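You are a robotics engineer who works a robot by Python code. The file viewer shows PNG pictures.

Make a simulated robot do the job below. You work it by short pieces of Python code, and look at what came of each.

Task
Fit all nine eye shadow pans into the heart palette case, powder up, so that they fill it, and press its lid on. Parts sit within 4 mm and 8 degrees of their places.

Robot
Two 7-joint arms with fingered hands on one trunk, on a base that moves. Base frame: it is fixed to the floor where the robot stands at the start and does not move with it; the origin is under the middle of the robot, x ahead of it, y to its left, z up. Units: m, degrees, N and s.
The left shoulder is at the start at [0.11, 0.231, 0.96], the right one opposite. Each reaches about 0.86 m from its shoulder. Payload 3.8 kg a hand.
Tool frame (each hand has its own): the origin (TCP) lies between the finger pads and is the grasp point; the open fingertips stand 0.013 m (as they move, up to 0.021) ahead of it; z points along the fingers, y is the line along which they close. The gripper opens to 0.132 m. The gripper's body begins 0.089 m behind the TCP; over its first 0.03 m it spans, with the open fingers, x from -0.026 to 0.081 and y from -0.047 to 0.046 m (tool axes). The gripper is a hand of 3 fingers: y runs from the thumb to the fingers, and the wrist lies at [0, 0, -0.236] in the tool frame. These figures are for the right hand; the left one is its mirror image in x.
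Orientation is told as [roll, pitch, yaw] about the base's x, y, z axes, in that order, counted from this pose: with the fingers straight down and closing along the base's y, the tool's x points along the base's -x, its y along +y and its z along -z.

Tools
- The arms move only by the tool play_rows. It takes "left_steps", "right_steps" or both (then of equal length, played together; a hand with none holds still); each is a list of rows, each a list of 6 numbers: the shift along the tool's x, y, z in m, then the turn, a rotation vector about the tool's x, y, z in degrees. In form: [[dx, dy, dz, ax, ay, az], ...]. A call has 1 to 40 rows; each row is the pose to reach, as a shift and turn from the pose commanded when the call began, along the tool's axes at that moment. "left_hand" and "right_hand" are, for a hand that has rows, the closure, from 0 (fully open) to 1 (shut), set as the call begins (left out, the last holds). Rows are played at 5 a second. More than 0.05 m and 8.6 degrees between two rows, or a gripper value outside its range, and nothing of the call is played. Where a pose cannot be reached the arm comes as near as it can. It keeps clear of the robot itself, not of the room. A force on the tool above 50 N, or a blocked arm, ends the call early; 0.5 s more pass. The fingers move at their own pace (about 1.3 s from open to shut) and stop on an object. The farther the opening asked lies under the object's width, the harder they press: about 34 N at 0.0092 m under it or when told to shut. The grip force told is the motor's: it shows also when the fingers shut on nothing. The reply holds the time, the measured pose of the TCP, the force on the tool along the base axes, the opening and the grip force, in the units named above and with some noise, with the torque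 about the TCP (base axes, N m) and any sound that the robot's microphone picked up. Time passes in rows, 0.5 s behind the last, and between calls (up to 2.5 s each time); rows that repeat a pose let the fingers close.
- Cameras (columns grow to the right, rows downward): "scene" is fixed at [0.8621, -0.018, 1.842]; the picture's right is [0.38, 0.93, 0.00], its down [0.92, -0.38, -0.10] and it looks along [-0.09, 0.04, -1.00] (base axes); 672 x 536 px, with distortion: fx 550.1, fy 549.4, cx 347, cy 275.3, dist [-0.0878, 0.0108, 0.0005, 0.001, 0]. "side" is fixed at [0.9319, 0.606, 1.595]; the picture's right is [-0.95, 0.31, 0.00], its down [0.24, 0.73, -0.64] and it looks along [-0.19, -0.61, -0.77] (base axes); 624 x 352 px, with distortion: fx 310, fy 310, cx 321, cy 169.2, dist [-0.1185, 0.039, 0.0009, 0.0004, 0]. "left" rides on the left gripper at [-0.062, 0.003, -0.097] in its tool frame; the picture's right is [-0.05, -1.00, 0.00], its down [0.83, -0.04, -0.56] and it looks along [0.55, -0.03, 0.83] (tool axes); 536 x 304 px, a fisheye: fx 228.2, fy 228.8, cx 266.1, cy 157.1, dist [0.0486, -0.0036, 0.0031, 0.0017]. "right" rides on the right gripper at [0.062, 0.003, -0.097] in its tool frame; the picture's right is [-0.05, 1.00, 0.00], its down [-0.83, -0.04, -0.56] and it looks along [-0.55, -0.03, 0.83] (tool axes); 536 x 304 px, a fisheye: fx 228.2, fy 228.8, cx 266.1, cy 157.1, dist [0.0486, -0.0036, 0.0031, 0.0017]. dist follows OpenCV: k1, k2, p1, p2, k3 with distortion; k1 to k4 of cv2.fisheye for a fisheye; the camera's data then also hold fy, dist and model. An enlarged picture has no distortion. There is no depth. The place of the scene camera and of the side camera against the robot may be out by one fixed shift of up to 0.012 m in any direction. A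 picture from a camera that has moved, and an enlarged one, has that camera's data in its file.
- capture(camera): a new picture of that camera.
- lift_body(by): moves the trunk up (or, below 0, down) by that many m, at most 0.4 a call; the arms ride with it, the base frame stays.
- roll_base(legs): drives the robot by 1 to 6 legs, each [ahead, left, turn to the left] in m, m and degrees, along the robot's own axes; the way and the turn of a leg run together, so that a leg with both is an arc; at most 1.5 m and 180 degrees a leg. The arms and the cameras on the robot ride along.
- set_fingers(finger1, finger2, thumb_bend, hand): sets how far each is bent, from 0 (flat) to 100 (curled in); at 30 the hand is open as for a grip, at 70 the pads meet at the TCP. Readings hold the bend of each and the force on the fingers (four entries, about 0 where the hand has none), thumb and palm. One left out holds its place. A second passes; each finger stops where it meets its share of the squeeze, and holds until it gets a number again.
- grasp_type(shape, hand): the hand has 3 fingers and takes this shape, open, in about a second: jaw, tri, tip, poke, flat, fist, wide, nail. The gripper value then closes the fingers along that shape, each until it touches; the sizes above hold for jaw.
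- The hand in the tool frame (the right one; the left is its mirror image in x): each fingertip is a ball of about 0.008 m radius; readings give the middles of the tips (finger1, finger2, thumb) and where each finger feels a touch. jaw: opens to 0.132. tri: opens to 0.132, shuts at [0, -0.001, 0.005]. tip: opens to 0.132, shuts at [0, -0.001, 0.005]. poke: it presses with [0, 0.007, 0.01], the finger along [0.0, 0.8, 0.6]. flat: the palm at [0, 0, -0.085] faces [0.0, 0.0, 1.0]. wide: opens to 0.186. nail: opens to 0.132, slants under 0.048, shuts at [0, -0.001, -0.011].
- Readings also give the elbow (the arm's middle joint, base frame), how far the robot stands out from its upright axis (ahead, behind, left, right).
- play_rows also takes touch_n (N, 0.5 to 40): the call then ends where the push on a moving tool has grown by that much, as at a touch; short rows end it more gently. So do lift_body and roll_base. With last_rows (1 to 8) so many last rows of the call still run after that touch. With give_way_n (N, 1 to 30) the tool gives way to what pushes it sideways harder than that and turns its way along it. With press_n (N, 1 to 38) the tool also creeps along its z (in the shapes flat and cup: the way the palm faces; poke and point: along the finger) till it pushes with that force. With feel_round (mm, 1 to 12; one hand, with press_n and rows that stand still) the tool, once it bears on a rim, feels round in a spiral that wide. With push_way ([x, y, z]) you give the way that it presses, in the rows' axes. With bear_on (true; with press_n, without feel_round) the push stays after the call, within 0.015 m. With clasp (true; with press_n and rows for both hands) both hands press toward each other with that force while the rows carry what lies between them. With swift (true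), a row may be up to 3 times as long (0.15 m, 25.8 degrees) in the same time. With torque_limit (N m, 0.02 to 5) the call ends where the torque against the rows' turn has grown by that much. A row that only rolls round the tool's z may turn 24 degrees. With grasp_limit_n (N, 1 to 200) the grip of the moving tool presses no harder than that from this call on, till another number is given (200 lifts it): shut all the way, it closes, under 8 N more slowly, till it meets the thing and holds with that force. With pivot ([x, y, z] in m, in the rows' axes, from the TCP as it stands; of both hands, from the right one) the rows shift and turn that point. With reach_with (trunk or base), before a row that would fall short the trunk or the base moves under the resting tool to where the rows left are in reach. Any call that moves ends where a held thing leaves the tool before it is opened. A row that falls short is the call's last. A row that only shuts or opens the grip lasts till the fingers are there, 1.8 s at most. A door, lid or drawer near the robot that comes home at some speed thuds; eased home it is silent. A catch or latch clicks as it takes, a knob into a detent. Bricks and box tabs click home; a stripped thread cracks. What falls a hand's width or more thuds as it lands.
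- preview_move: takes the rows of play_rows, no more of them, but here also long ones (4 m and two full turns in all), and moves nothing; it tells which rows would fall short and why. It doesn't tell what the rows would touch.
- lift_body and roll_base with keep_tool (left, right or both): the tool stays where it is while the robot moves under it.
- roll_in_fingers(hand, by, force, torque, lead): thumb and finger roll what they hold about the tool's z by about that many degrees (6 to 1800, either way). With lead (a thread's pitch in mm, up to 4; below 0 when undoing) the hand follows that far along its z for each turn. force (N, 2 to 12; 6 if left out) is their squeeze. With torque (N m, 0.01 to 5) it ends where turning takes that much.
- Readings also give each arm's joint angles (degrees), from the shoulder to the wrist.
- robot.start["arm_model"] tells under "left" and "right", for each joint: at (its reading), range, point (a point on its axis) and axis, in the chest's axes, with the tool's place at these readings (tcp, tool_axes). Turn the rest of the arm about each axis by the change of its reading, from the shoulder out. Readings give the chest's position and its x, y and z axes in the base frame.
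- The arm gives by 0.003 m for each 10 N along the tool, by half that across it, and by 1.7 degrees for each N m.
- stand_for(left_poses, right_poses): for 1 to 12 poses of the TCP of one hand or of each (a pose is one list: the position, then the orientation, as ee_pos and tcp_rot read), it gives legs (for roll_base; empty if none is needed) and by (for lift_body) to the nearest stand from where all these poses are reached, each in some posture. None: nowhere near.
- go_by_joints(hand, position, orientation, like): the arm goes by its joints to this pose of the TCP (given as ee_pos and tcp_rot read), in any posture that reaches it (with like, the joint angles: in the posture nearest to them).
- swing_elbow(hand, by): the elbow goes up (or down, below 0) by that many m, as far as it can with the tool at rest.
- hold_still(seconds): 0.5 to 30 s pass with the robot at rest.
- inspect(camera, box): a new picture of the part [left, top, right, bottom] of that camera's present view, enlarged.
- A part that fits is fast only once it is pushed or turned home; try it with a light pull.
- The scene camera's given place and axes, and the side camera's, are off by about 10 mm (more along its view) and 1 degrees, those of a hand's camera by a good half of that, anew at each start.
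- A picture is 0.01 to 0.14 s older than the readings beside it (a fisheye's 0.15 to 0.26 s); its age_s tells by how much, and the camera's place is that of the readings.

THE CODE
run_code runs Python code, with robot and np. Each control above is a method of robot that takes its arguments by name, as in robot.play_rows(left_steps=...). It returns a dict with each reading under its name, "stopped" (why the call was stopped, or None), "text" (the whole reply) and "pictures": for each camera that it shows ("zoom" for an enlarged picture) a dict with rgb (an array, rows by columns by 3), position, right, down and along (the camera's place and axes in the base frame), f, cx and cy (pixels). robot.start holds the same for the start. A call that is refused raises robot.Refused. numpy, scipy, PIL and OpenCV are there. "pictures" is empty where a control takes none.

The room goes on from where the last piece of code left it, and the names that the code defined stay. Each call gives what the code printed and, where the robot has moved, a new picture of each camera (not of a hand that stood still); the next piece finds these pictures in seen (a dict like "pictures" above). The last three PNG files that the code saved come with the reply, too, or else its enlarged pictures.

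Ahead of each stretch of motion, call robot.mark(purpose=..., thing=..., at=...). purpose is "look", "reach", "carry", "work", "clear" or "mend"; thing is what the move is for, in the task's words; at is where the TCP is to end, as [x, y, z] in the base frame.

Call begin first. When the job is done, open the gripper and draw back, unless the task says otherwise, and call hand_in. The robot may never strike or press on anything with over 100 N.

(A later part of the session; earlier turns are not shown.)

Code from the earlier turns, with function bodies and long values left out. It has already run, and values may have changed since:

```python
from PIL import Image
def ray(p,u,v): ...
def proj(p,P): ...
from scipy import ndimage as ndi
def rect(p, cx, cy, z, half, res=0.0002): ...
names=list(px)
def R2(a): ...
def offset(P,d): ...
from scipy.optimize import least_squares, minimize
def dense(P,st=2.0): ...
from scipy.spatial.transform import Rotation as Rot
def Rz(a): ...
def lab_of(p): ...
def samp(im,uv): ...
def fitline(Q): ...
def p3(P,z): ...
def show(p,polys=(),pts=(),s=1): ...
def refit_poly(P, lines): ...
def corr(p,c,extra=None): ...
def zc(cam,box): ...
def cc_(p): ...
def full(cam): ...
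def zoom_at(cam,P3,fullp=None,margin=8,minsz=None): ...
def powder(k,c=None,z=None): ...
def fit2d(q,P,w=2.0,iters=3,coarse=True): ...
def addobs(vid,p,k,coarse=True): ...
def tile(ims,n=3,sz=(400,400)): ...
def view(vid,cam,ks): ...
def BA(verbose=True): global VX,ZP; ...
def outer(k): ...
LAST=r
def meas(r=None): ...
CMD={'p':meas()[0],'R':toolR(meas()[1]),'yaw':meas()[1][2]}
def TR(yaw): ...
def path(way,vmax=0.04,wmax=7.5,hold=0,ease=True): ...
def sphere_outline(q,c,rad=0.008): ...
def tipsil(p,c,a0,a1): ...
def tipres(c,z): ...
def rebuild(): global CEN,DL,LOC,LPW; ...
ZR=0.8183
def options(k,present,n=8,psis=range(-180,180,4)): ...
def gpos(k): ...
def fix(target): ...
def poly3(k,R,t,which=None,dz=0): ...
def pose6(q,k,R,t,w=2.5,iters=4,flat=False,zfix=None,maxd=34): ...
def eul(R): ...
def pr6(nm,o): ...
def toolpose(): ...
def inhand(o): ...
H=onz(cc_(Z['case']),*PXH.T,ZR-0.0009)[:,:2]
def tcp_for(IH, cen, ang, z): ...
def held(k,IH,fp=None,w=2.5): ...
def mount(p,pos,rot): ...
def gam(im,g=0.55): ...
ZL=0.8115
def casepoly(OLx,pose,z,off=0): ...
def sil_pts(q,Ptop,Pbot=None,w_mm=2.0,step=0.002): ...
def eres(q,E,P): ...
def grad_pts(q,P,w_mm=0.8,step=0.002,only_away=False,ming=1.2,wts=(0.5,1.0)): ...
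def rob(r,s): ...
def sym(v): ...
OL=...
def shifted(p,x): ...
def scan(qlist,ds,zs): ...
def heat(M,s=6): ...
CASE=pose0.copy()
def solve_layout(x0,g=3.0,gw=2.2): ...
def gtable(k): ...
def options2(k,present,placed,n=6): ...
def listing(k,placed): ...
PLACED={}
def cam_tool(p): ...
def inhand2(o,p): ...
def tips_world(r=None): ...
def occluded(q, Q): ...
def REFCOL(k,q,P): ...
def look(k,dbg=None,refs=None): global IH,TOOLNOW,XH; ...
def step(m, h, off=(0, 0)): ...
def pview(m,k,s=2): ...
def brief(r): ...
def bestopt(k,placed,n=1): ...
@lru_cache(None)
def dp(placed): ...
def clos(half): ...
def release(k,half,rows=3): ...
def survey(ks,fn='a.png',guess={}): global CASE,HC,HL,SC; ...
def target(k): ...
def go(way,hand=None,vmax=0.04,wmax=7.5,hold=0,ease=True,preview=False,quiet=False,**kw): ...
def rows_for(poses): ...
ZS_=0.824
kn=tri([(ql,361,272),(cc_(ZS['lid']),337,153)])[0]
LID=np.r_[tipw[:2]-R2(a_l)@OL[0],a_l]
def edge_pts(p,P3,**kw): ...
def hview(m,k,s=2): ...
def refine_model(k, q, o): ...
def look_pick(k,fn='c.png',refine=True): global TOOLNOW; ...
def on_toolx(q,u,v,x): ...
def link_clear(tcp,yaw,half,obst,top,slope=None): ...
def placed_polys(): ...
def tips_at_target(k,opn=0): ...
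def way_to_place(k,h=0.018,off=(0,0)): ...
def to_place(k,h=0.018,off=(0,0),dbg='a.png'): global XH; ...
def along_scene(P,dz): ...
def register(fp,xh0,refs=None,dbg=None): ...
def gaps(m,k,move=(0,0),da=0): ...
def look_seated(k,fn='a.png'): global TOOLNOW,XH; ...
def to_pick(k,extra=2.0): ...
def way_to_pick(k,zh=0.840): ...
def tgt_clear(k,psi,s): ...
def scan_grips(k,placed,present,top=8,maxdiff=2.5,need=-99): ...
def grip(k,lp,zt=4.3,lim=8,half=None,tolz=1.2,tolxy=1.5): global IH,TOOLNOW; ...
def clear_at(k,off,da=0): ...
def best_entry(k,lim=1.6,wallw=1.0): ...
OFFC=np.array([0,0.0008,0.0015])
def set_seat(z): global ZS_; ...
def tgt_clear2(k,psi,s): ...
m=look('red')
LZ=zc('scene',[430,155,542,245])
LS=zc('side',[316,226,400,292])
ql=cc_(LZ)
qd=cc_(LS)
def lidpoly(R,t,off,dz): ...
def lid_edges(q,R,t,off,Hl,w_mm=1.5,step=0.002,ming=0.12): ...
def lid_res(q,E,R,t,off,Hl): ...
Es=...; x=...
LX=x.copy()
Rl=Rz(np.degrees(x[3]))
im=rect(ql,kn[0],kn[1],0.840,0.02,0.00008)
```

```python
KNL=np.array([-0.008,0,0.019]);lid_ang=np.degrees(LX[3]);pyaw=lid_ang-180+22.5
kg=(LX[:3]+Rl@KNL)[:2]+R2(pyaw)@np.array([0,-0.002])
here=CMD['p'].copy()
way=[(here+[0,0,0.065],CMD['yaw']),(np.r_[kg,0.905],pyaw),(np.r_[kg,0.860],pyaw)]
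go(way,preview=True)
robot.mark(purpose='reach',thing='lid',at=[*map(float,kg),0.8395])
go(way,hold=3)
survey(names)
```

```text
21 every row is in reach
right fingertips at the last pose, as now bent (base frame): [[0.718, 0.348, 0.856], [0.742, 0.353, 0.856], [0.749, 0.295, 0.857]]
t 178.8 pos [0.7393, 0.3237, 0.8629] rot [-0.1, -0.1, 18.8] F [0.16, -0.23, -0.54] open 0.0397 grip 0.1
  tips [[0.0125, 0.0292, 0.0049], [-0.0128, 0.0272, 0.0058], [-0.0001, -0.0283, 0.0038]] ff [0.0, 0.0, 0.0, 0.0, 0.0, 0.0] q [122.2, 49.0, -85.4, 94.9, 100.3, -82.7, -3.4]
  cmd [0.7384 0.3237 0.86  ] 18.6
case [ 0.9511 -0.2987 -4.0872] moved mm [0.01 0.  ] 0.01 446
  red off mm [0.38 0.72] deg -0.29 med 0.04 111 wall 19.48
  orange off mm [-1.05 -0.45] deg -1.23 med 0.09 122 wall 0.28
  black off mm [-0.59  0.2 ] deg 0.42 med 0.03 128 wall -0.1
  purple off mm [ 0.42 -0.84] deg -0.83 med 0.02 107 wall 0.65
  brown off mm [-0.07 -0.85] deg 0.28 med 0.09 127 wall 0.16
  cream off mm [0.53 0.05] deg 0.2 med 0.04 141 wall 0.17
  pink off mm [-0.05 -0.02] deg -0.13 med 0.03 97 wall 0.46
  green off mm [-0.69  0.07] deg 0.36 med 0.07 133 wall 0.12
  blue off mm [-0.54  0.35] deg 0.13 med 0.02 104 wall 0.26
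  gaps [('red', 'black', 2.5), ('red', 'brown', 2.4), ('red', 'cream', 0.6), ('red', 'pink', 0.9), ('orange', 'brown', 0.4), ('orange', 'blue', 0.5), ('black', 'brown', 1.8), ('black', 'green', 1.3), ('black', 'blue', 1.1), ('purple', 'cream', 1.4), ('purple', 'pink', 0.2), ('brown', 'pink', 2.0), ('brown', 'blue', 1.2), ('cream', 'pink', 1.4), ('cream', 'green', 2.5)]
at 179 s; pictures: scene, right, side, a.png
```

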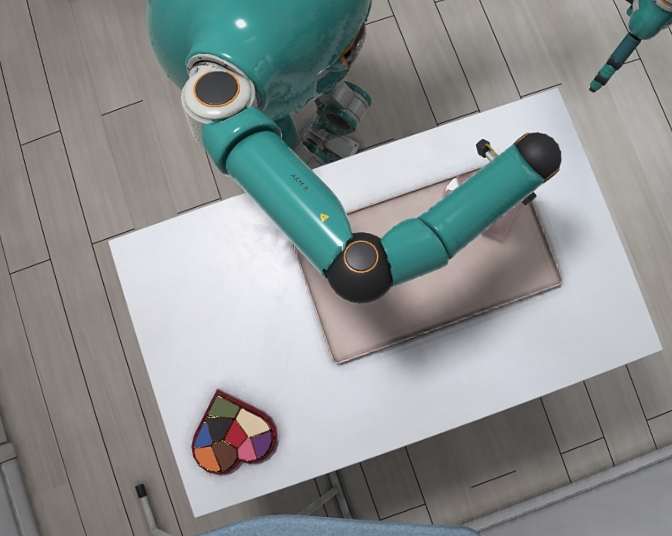

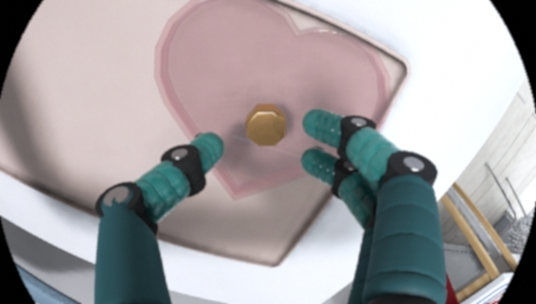

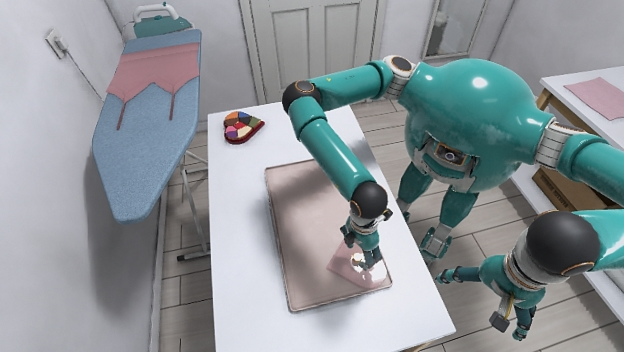

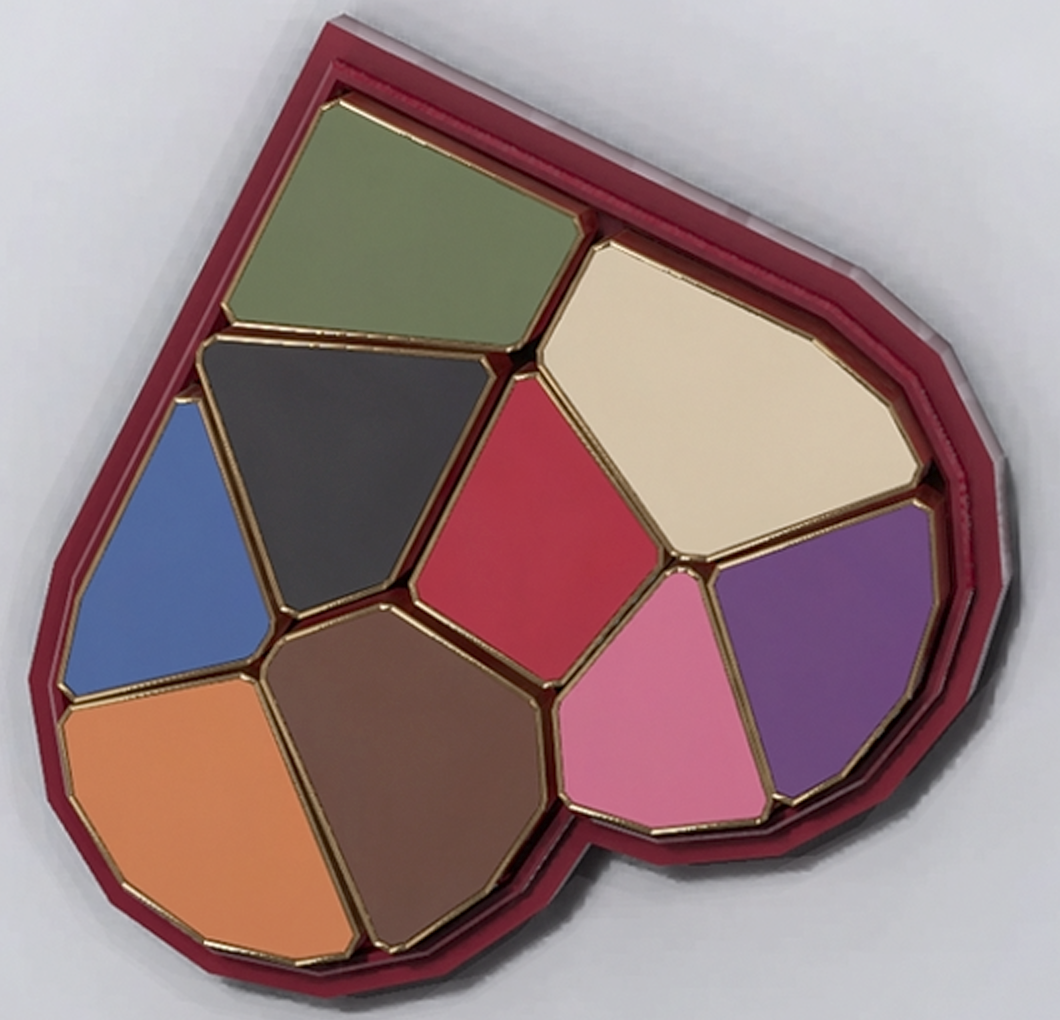

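```python
ps=zoom_at('side',p3(H,ZR));qd=cc_(ps)
Image.fromarray(gam(show(qd,[poly3(k,Rz(PLACED[k][0]),np.r_[PLACED[k][1:],ZS_]) for k in names],s=3),0.8)[200:850,520:1380]).save('b.png')
LOFF,LH=LX[4],LX[5]
def lid_pics(fp,R,t):
    q0=cc_(fp);uv=proj(q0,dense(lidpoly(R,t,LOFF,-0.008),0.004))
    uv=uv[(uv[:,0]>40)&(uv[:,0]<500)&(uv[:,1]>2)&(uv[:,1]<270)];boxes=[];rem=uv.copy()
    while len(rem)>2 and len(boxes)<9:
        cnt=[(np.abs(rem-u).max(1)<42).sum() for u in rem];u=rem[int(np.argmax(cnt))];m_=np.abs(rem-u).max(1)<42
        c=(rem[m_].min(0)+rem[m_].max(0))/2;c[1]=np.clip(c[1],55,249);boxes.append([c[0]-55,c[1]-55,c[0]+55,c[1]+55]);rem=rem[~m_]
    return [zc('right',b) for b in boxes]
def fit_lid(qs,R,t,flat=False,w0=3.0,free=False,dbg=None):
    R=R.copy();t=t.copy();off,Hl=LOFF,LH
    for it in range(4):
        Es=[lid_edges(q,R,t,off,Hl,w_mm=[w0,1.5,0.9,0.7][it],ming=0.08) for q in qs]
        def f(x,raw=False):
            Rn=Rot.from_rotvec(x[3:6]).as_matrix()@R
            r=[lid_res(q,E,Rn,t+x[:3],off+x[6],Hl+x[7]) for q,E in zip(qs,Es)]
            if raw:return r
            sg=0.002 if flat else 0.02
            return np.r_[0.5*rob(np.concatenate(r),[0.0008,0.0004,0.0002,0.0002][it]),Rn[0,2]/sg,Rn[1,2]/sg,(off+x[6]-LOFF)/(0.0003 if free else 0.00003),(Hl+x[7]-LH)/(0.001 if free else 0.00003),x[:3]/0.004]
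        s=least_squares(f,np.zeros(8),x_scale=[1e-3]*3+[0.01]*3+[1e-3]*2);r=f(s.x,True)
        R=Rot.from_rotvec(s.x[3:6]).as_matrix()@R;t=t+s.x[:3];off+=s.x[6];Hl+=s.x[7]
    sd=np.sqrt(np.diag(np.linalg.inv(s.jac.T@s.jac)))
    print(' lid',t.round(4),eul(R).round(2),'off,H',round(off*1000,2),round(Hl*1000,2),'sd',(sd[:3]*1000).round(2),np.degrees(sd[3:6]).round(2),[(len(a),round(float(np.median(abs(a)))*1000,2)) for a in r if len(a)])
    if dbg:Image.fromarray(tile([show(q,[lidpoly(R,t,off,0),lidpoly(R,t,off,-Hl)],E.values()) for q,E in zip(qs,Es)],4,(400,400))).save(dbg)
    return dict(R=R,t=t,off=off,H=Hl)
fp=full('right');t,R=cam_tool(fp);LP=lid_pics(fp,Rl,LX[:3])
ol=fit_lid([cc_(p) for p in LP],Rl,LX[:3],flat=True,free=True,dbg='a.png')
kp=zoom_at('right',(LX[:3]+Rl@KNL)[None],fp);q=cc_(kp)
def octa(R,t,rad,dz):
    a=np.radians(np.arange(8)*45);return (np.c_[rad*np.cos(a),rad*np.sin(a),np.full(8,dz)]+KNL)@R.T+t
Image.fromarray(show(q,[octa(ol['R'],ol['t'],0.0113,0),octa(ol['R'],ol['t'],0.0126,-0.0012),octa(ol['R'],ol['t'],0.0126,-0.014)],s=2)).save('c.png')
print('knob rel tool',((ol['t']+ol['R']@KNL-t)*1000).round(1))
```

```text
lid [0.7304 0.3252 0.8199] [-3.0000e-02 -3.0000e-02  1.7615e+02] off,H -0.73 16.83 sd [0.17 0.09 0.39] [0.1  0.09 0.08] [(49, 0.0), (19, 0.05), (28, 0.04), (27, 0.06), (19, 0.12), (31, 0.04), (33, 0.0)]
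knob rel tool [ -1.    1.1 -22.5]
at 179 s; pictures: b.png, a.png, c.png
```

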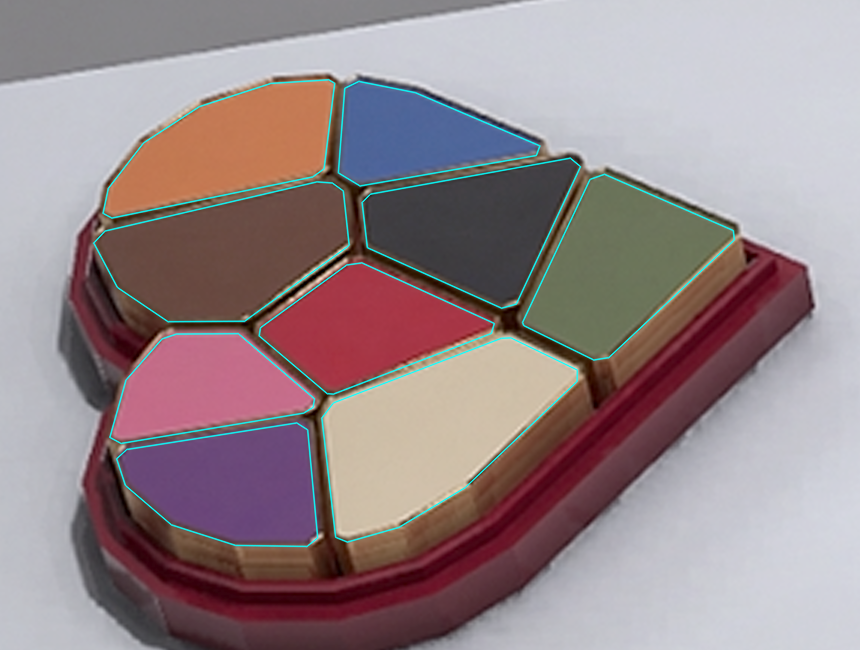

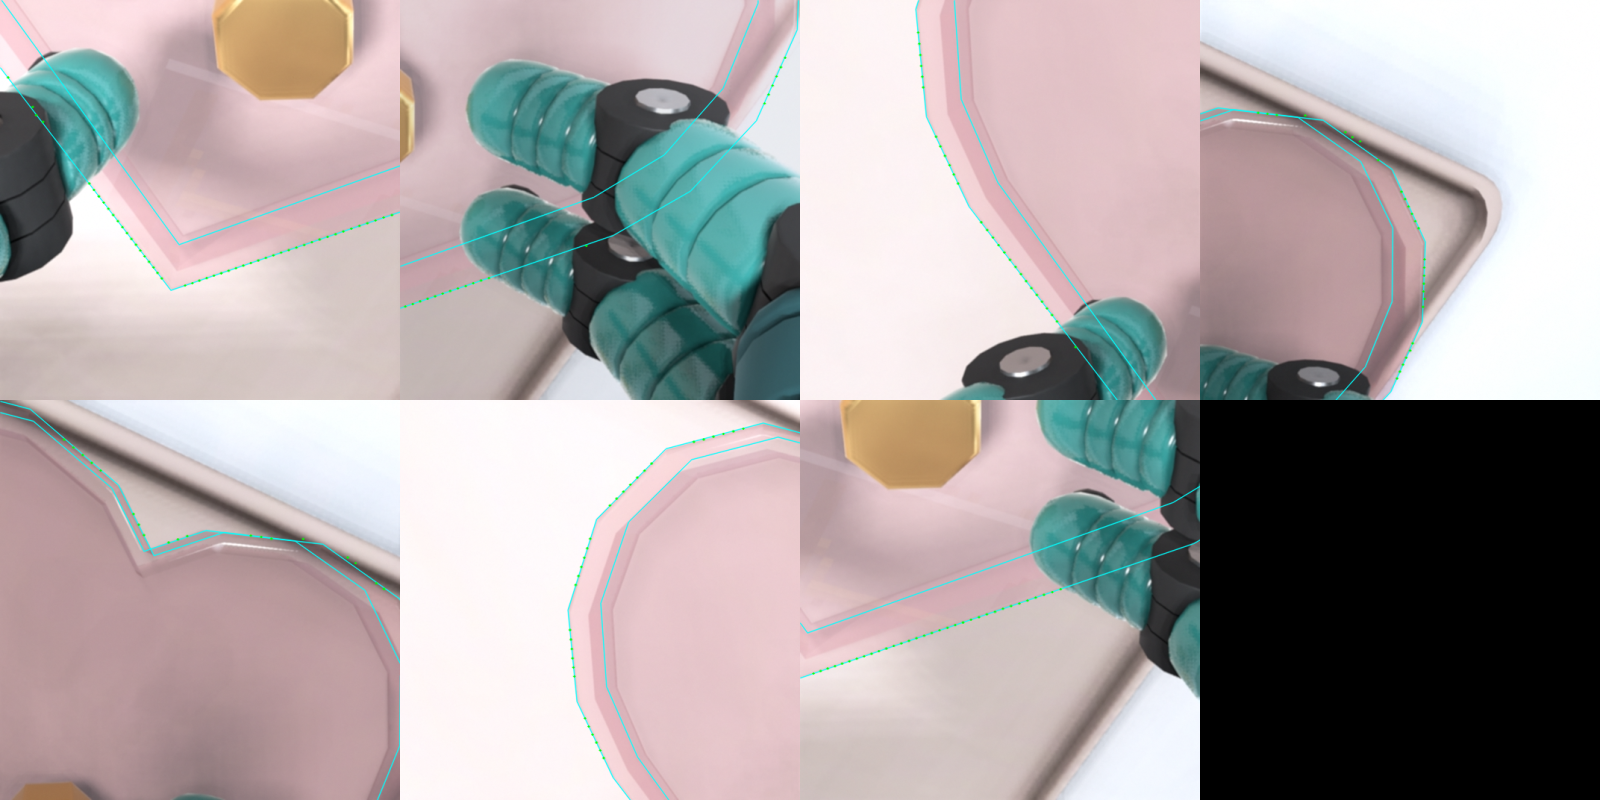

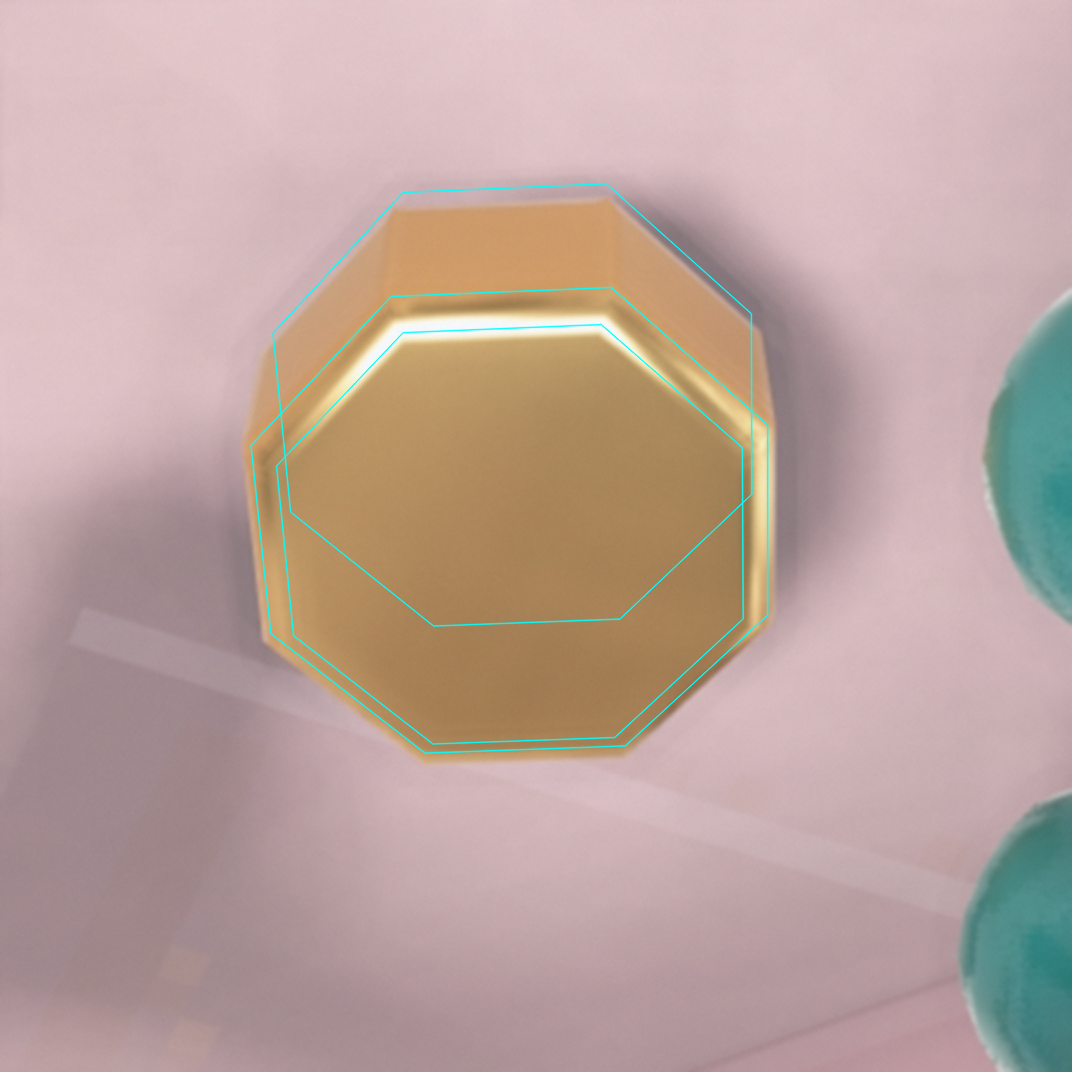

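```python
fp=full('right');Image.fromarray(fp['rgb']).resize((1072,608)).save('a.png')
fs=full('scene');Image.fromarray(fs['rgb']).resize((1008,804)).save('b.png')
z=zoom_at('side',lidpoly(Rz(LX[3]) if len(LX)>3 else np.eye(3),np.array(LX[:3]),0,0),margin=20);Image.fromarray(z['rgb']).save('c.png')
print(LAST['text'])
print(OL.round(4))
```

```text
t: 178.8
left_ee_pos: [0.6171, 0.555, 1.0451]
left_tcp_rot: [0.0, 0.0, 33.8]
left_ft_force: [1.0, 0.6, -0.2]
left_mean force: [0.04, 0.07, 0.27]
left_wrist_torque: [-0.03, 0.02, 0.0]
left_opening: 0.1318
left_gripper_force: 0.1
left_shape: jaw
left_bend: [30.0, 30.0, 30.0]
left_finger forces: [0.0, 0.1, 0.0, 0.0, 0.0, 0.0]
left_fingertips: [[-0.0124, 0.0745, 0.0052], [0.0118, 0.0742, 0.0051], [0.0, -0.075, 0.0038]]
left_joint angles: [142.4, 67.9, -92.7, 84.7, -63.7, 97.6, -43.5]
left_elbow: [0.325, 0.5934, 1.2286]
right_ee_pos: [0.7393, 0.3237, 0.8629]
right_tcp_rot: [-0.1, -0.1, 18.8]
right_ft_force: [0.4, 0.1, -0.3]
right_mean force: [0.16, -0.23, -0.54]
right_wrist_torque: [0.01, -0.02, -0.02]
right_opening: 0.0397
right_gripper_force: 0.1
right_shape: jaw
right_bend: [58.0, 58.0, 58.0]
right_finger forces: [0.0, 0.0, 0.0, 0.0, 0.0, 0.0]
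right_fingertips: [[0.0125, 0.0292, 0.0049], [-0.0128, 0.0272, 0.0058], [-0.0001, -0.0283, 0.0038]]
right_joint angles: [122.2, 49.0, -85.4, 94.9, 100.3, -82.7, -3.4]
right_elbow: [0.7864, 0.0314, 1.1303]
right joints allow a turn about the tool's z of: [180.0, -170.0]
trunk travel left (down, up): [-0.368, 0.114]
robot x, y, heading: [0.2829, 0.0853, 33.5]
stands out: [0.631, 0.28, 0.475, 0.392]
chest position: [0.3167, 0.1065, 1.0652]
chest axes: [[0.7366, 0.4926, -0.4635], [-0.5559, 0.8312, 0.0], [0.3853, 0.2576, 0.8861]]
stops so far: 1
[[-0.0919  0.    ]
 [-0.0221 -0.0705]
 [-0.0053 -0.0805]
 [ 0.0145 -0.0834]
 [ 0.0339 -0.0784]
 [ 0.0503 -0.0663]
 [ 0.0605 -0.0492]
 [ 0.0633 -0.0294]
 [ 0.0585 -0.0105]
 [ 0.0509  0.    ]
 [ 0.0585  0.0105]
 [ 0.0633  0.0294]
 [ 0.0605  0.0492]
 [ 0.0503  0.0663]
 [ 0.0339  0.0784]
 [ 0.0145  0.0834]
 [-0.0053  0.0805]
 [-0.0221  0.0705]]
at 179 s; pictures: a.png, b.png, c.png
```

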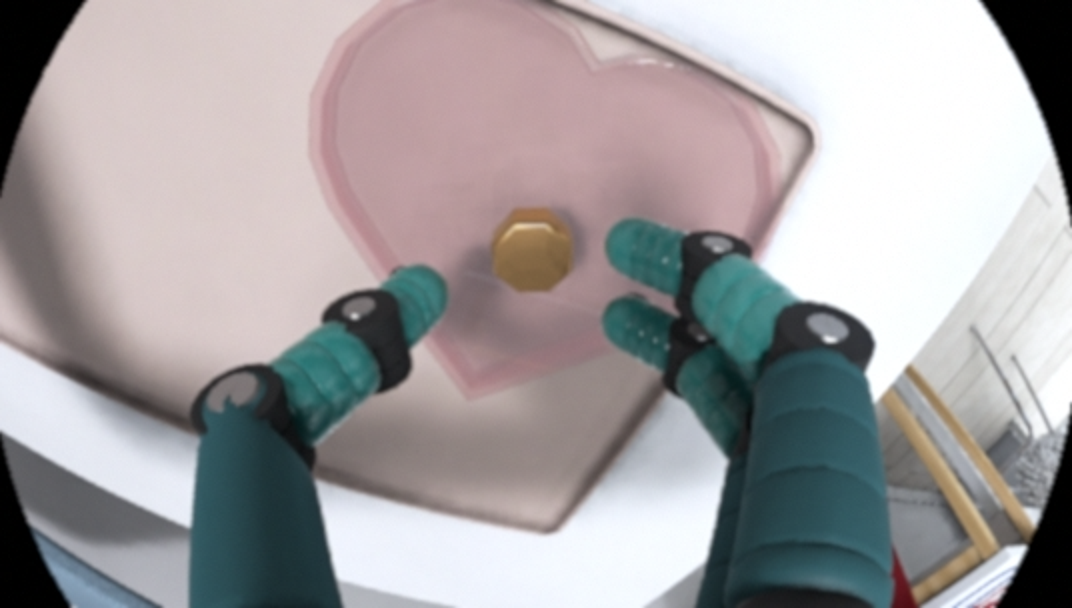

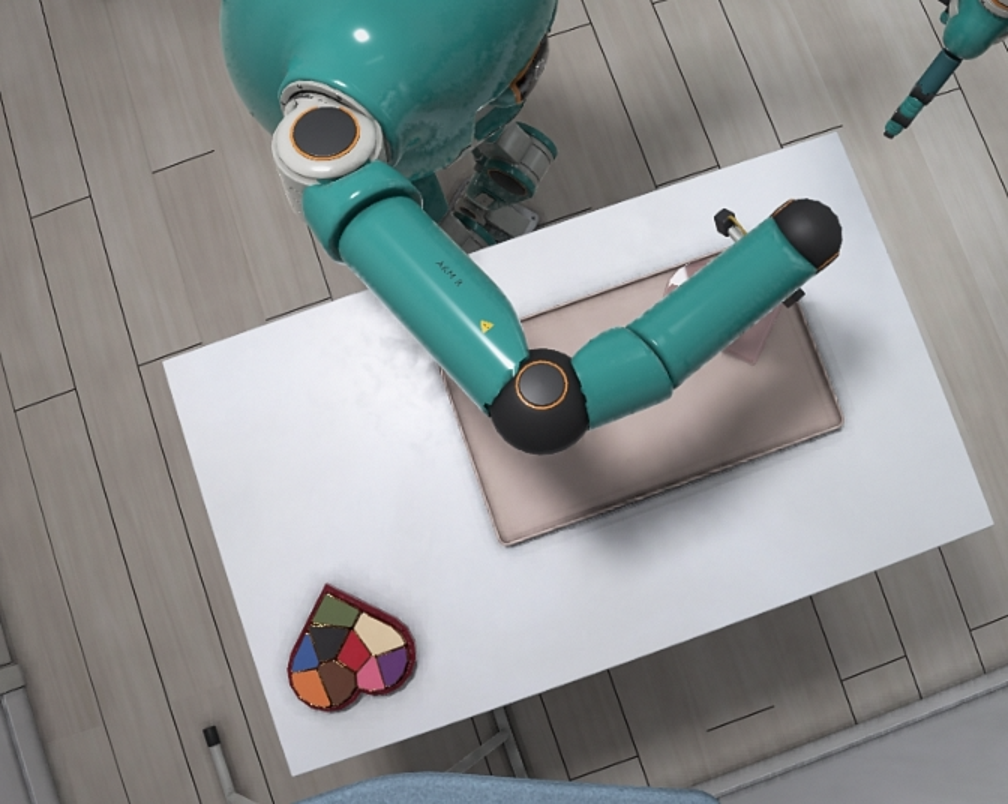

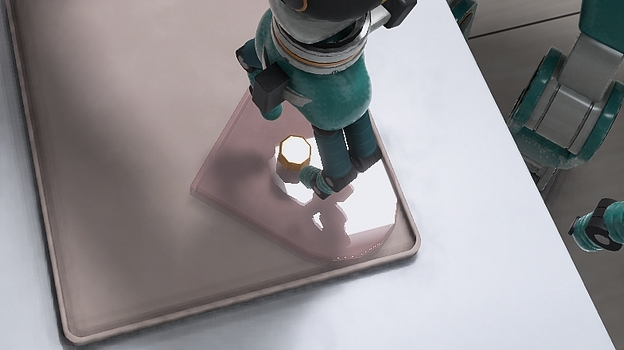

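```python
z=zc('right',[226,85,306,165]);a=z['rgb']
z2=zoom_at('side',octa(Rz(LX[3]),np.array(LX[:3]),0.03,0),margin=5)
Image.fromarray(tile([a,z2['rgb']],2,(600,600))).save('a.png')
print(ol, KNL, LOFF, LH)
```

```text
{'R': array([[-9.97737465e-01, -6.72284746e-02,  5.31591559e-04],
       [ 6.72281755e-02, -9.97737469e-01, -5.61888150e-04],
       [ 5.68163700e-04, -5.24878928e-04,  9.99999701e-01]]), 't': array([0.7303671 , 0.32515428, 0.81985272]), 'off': np.float64(-0.0007331030670996142), 'H': np.float64(0.016828919922336608)} [-0.008  0.     0.019] -0.0006663221757235351 0.01670505000050606
at 179 s; pictures: a.png
```

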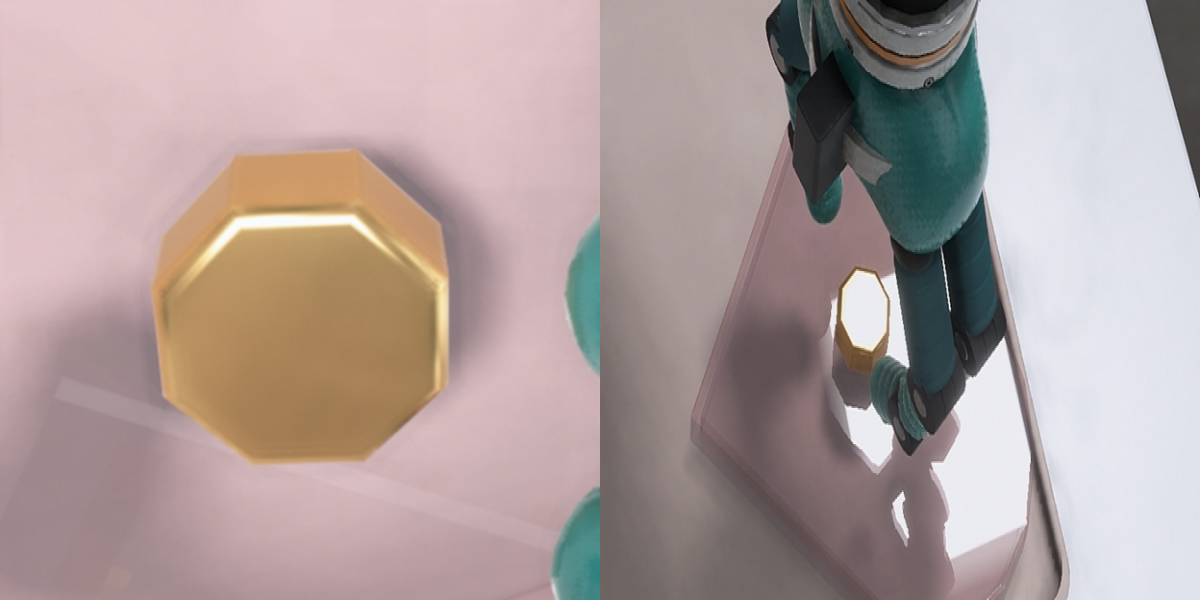

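```python
tg=CMD['p']+np.array([-0.0004,-0.0008,-0.0225])
robot.mark(purpose='reach',thing='lid',at=[float(v) for v in tg])
r=go([(tg,CMD['yaw'])],vmax=0.008,touch_n=4)
print(r['stopped'],r['right_finger forces'])
if not r['stopped']:
    r=robot.play_rows(right_steps=[[0]*6]*3,right_hand=1.0,grasp_limit_n=25);LAST=r
    for k in ['stopped','right_ee_pos','right_tcp_rot','right_mean force','right_wrist_torque','right_opening','right_gripper_force','right_finger forces','right_fingertips']:print(k,r[k])
```

```text
t 180.3 pos [0.738, 0.3229, 0.838] rot [-0.1, 0.0, 18.8] F [-0.4, -0.3, -0.1] open 0.0397 grip 0.0
  tips [[0.0125, 0.0292, 0.0049], [-0.0128, 0.0272, 0.0058], [-0.0001, -0.0283, 0.0038]] ff [0.0, 0.0, 0.1, 0.1, 0.0, 0.0] q [119.9, 48.3, -86.2, 95.5, 98.0, -80.7, -2.5]
  cmd [0.738  0.3229 0.8375] 18.6
None [0.0, 0.0, 0.1, 0.1, 0.0, 0.0]
stopped None
right_ee_pos [0.7376, 0.3233, 0.8383]
right_tcp_rot [-0.1, -0.1, 18.8]
right_mean force [0.25, -0.34, 0.18]
right_wrist_torque [-0.01, 0.01, -0.04]
right_opening 0.0151
right_gripper_force 17.8
right_finger forces [6.4, 9.3, 0.0, 0.0, 16.5, 0.0]
right_fingertips [[0.0115, 0.0145, 0.0054], [-0.0116, 0.0186, 0.0054], [0.0003, -0.0164, 0.0038]]
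at 182 s; pictures: scene, right, side
```

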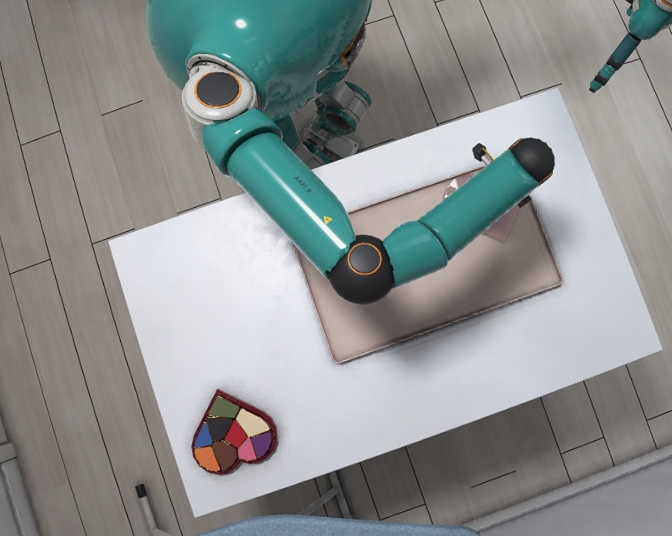

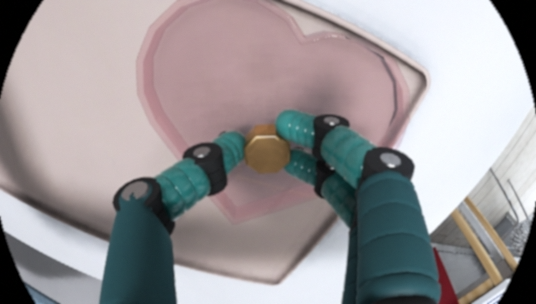

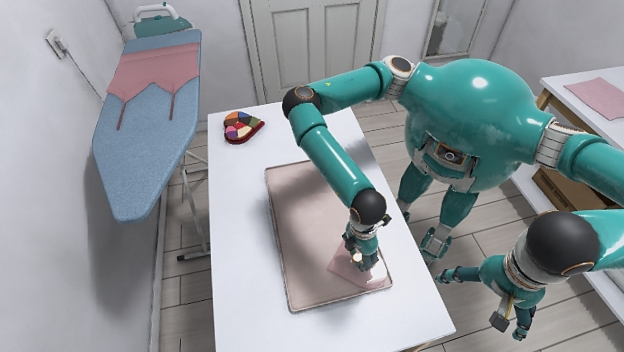

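```python
fp=full('right');t,R=cam_tool(fp);print(t,eul(R@np.diag([-1,1,-1])))
pics=lid_pics(fp,ol['R'],ol['t'])
o2=fit_lid([cc_(p) for p in pics],ol['R'],ol['t'],flat=False,w0=3.5,dbg='b.png')
o2=fit_lid([cc_(p) for p in pics],o2['R'],o2['t'],flat=False,w0=1.5,dbg='b.png')
print('knob rel tool',R.T@(o2['R']@KNL+o2['t']-t))
z=zc('right',[216,100,316,200])
z2=zoom_at('side',octa(Rz(LX[3]),np.array(LX[:3]),0.03,0),margin=5)
Image.fromarray(tile([show(cc_(z),[octa(o2['R'],o2['t'],0.0128,0)],[]),z2['rgb']],2,(700,700))).save('a.png')
```

```text
[0.73727682 0.32347176 0.83844743] [-0.15546744 -0.12816363 18.71626723]
 lid [0.7302 0.3262 0.8216] [-8.0000e-02 -2.0000e-02  1.7708e+02] off,H -0.67 16.71 sd [0.08 0.14 0.08] [0.16 0.08 0.08] [(39, 0.0), (15, 0.05), (26, 0.0), (28, 0.04), (18, 0.09), (30, 0.06), (34, 0.01), (18, 0.04), (38, 0.05)]
 lid [0.7302 0.3262 0.8216] [-8.0000e-02 -2.0000e-02  1.7708e+02] off,H -0.67 16.71 sd [0.08 0.14 0.08] [0.16 0.08 0.09] [(39, 0.0), (15, 0.05), (26, 0.02), (28, 0.05), (18, 0.07), (30, 0.05), (34, 0.0), (18, 0.05), (38, 0.05)]
knob rel tool [-0.00160398  0.00182765 -0.00218578]
at 182 s; pictures: b.png, a.png
```

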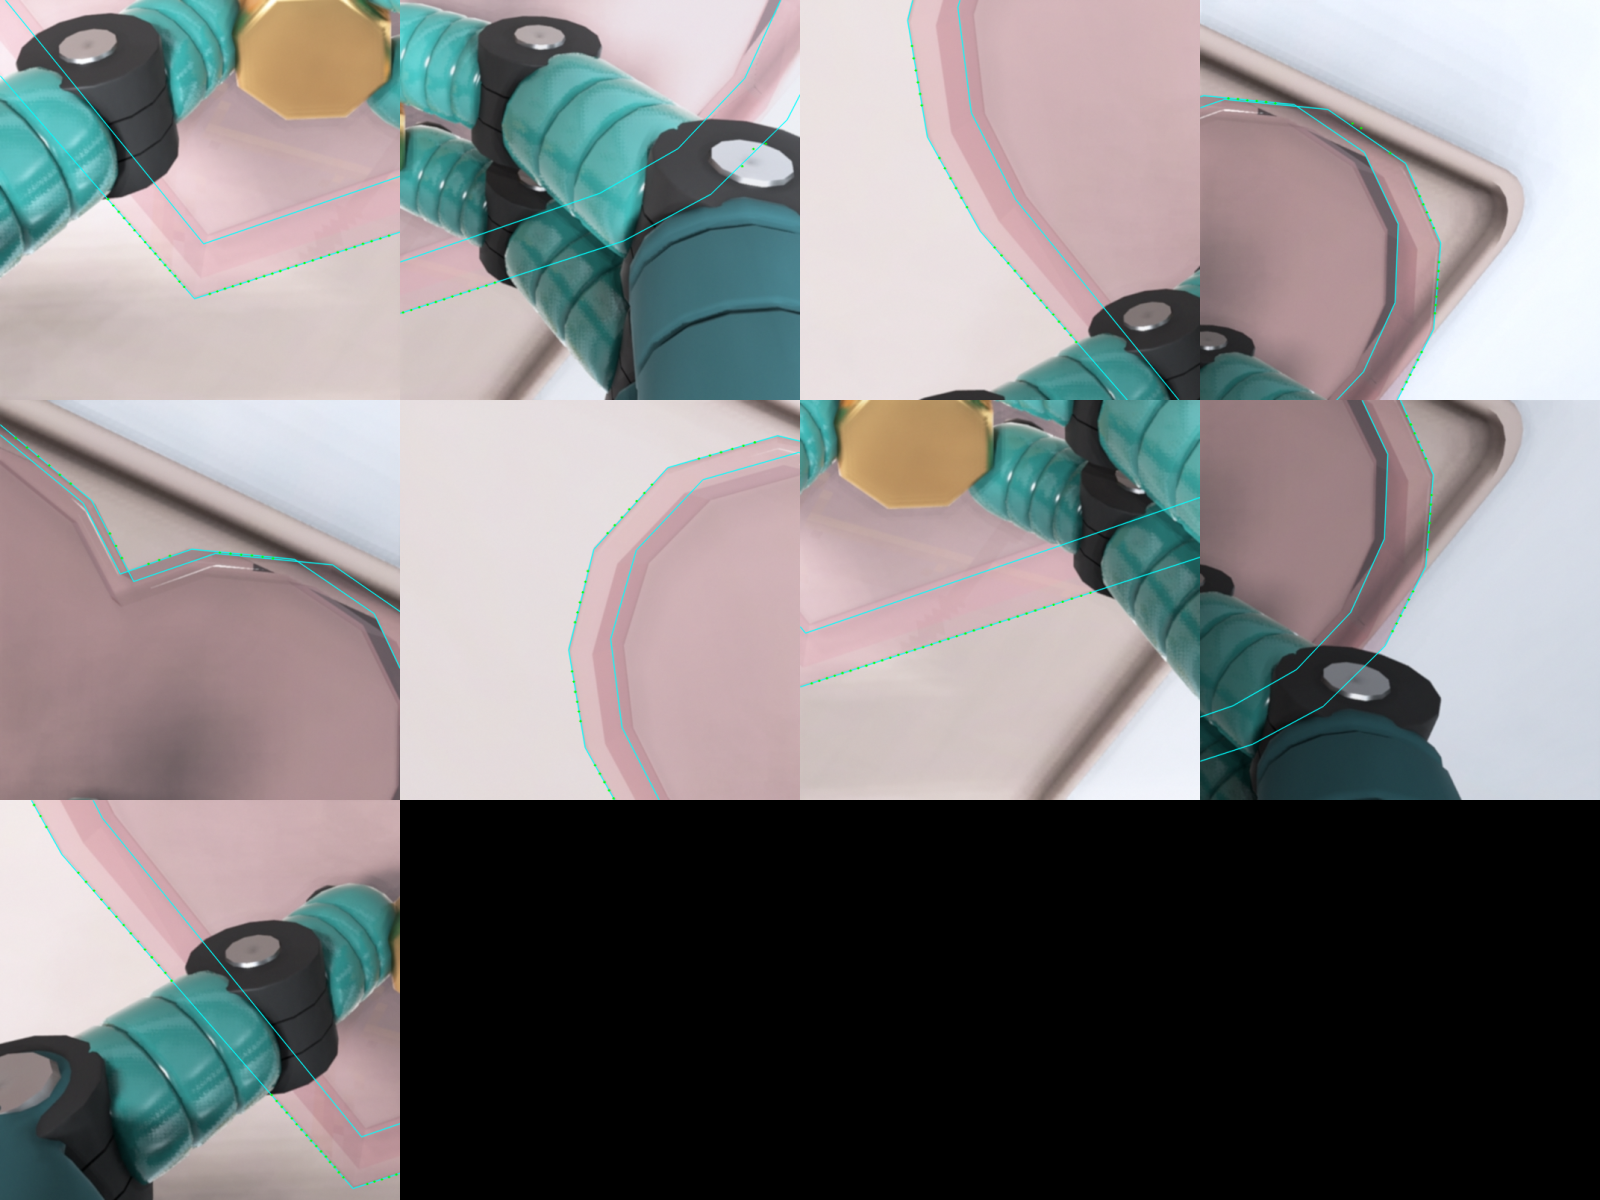

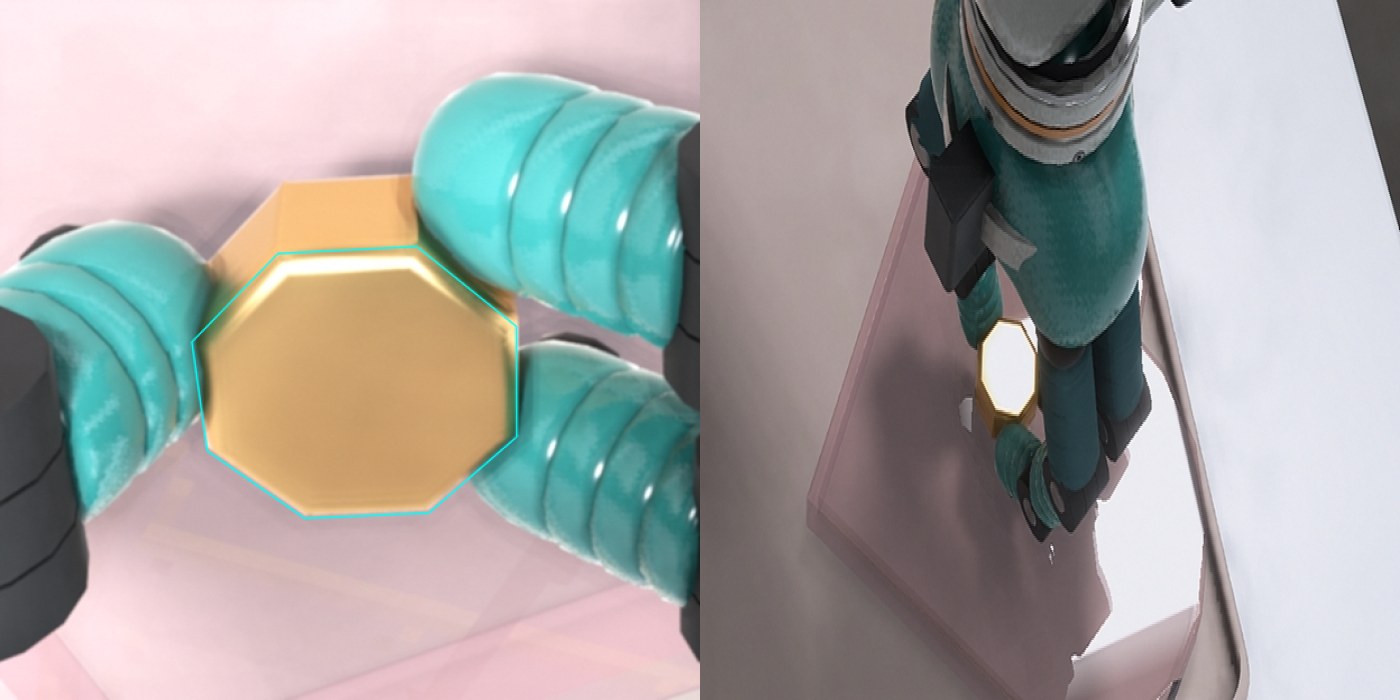

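```python
RLT=R.T@o2['R'];TLT=R.T@(o2['t']-t);print(TLT)
rel=eul(o2['R'])[2]-eul(R@np.diag([-1,1,-1]))[2];yawL=CASE[2]-rel;print(rel,yawL)
def lid_target(h):
    return np.r_[CASE[:2],ZL+LH+h]-TR(yawL)@TLT+OFFC
hov=lid_target(0.026);print(hov)
p0=CMD['p'].copy();y0=CMD['yaw']
way=[(p0+[0,0,0.02],y0),(p0+[0.008,-0.025,0.055],y0-6),(np.r_[hov[:2]+[-0.008,0.025],0.897],yawL+6),(hov+[0,0,0.008],yawL),(hov,yawL)]
ps=path(way,0.04,7.5,0,True)
print(np.array([np.r_[p,y] for p,y in ps]).round(3))
go(way,preview=True);
```

```text
[0.0058724  0.00485665 0.01678602]
158.36293451188465 -162.45014510280873
[ 0.94405799 -0.29506278  0.87249107]
[[ 7.38000e-01  3.23000e-01  8.50000e-01  1.85910e+01]
 [ 7.42000e-01  3.11000e-01  8.74000e-01  1.58460e+01]
 [ 7.50000e-01  2.86000e-01  8.93000e-01  9.09200e+00]
 [ 7.58000e-01  2.62000e-01  8.93000e-01  1.89600e+00]
 [ 7.66000e-01  2.38000e-01  8.93000e-01 -5.30000e+00]
 [ 7.74000e-01  2.14000e-01  8.93000e-01 -1.24970e+01]
 [ 7.82000e-01  1.89000e-01  8.93000e-01 -1.96930e+01]
 [ 7.90000e-01  1.65000e-01  8.94000e-01 -2.68900e+01]
 [ 7.99000e-01  1.41000e-01  8.94000e-01 -3.40860e+01]
 [ 8.07000e-01  1.17000e-01  8.94000e-01 -4.12820e+01]
 [ 8.15000e-01  9.30000e-02  8.94000e-01 -4.84790e+01]
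 [ 8.23000e-01  6.80000e-02  8.94000e-01 -5.56750e+01]
 [ 8.31000e-01  4.40000e-02  8.95000e-01 -6.28720e+01]
 [ 8.39000e-01  2.00000e-02  8.95000e-01 -7.00680e+01]
 [ 8.47000e-01 -4.00000e-03  8.95000e-01 -7.72640e+01]
 [ 8.55000e-01 -2.80000e-02  8.95000e-01 -8.44610e+01]
 [ 8.63000e-01 -5.20000e-02  8.95000e-01 -9.16570e+01]
 [ 8.71000e-01 -7.70000e-02  8.95000e-01 -9.88540e+01]
 [ 8.79000e-01 -1.01000e-01  8.96000e-01 -1.06050e+02]
 [ 8.87000e-01 -1.25000e-01  8.96000e-01 -1.13246e+02]
 [ 8.96000e-01 -1.49000e-01  8.96000e-01 -1.20443e+02]
 [ 9.04000e-01 -1.73000e-01  8.96000e-01 -1.27639e+02]
 [ 9.12000e-01 -1.97000e-01  8.96000e-01 -1.34836e+02]
 [ 9.20000e-01 -2.22000e-01  8.97000e-01 -1.42032e+02]
 [ 9.28000e-01 -2.46000e-01  8.97000e-01 -1.49228e+02]
 [ 9.36000e-01 -2.71000e-01  8.95000e-01 -1.56425e+02]
 [ 9.43000e-01 -2.91000e-01  8.83000e-01 -1.61462e+02]
 [ 9.44000e-01 -2.95000e-01  8.72000e-01 -1.62450e+02]]
28 every row is in reach
right fingertips at the last pose, as now bent (base frame): [[0.961, -0.304, 0.868], [0.94, -0.315, 0.868], [0.941, -0.279, 0.869]]
at 182 s; pictures: scene, side
```

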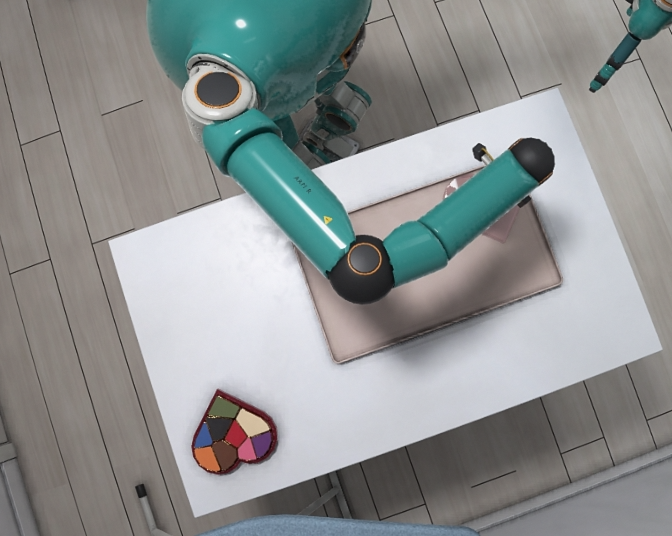

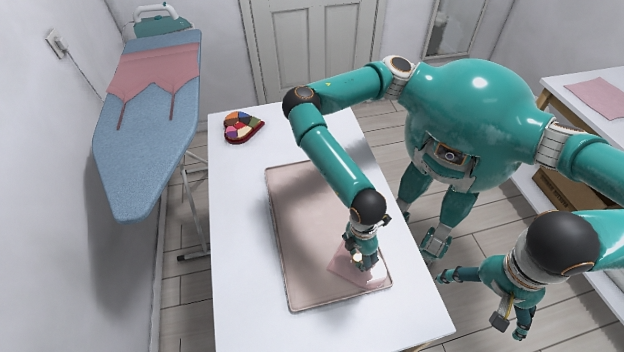

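```python
robot.mark(purpose='carry',thing='lid',at=[float(v) for v in lid_target(0)])
way=[(p0+[0,0,0.025],y0),(p0+[0.008,-0.025,0.055],y0-6),(np.r_[hov[:2]+[-0.008,0.025],0.897],yawL+6),(hov+[0,0,0.008],yawL),(hov,yawL)]
r=go(way)
print(r['stopped'],r['right_wrist_torque'])
```

```text
t 188.1 pos [0.9453, -0.294, 0.8717] rot [0.1, 0.1, -162.3] F [0.4, 0.1, -1.3] open 0.0143 grip 24.8
  tips [[0.0124, 0.0122, 0.0056], [-0.0116, 0.0186, 0.0054], [-0.0004, -0.0151, 0.0044]] ff [10.6, 14.7, 0.1, 0.0, 22.5, 0.1] q [113.9, 121.5, -104.7, 79.1, 108.6, -78.7, 84.5]
   ['right_touch: [[0.0071, 0.0111, 0.0056], [-0.0085, 0.0132, 0.0059], [-0.0011, -0.0103, 0.0039]]']
  cmd [ 0.9441 -0.2951  0.8725] -162.5
None [0.03, 0.0, -0.01]
at 188 s; pictures: scene, right, side
```

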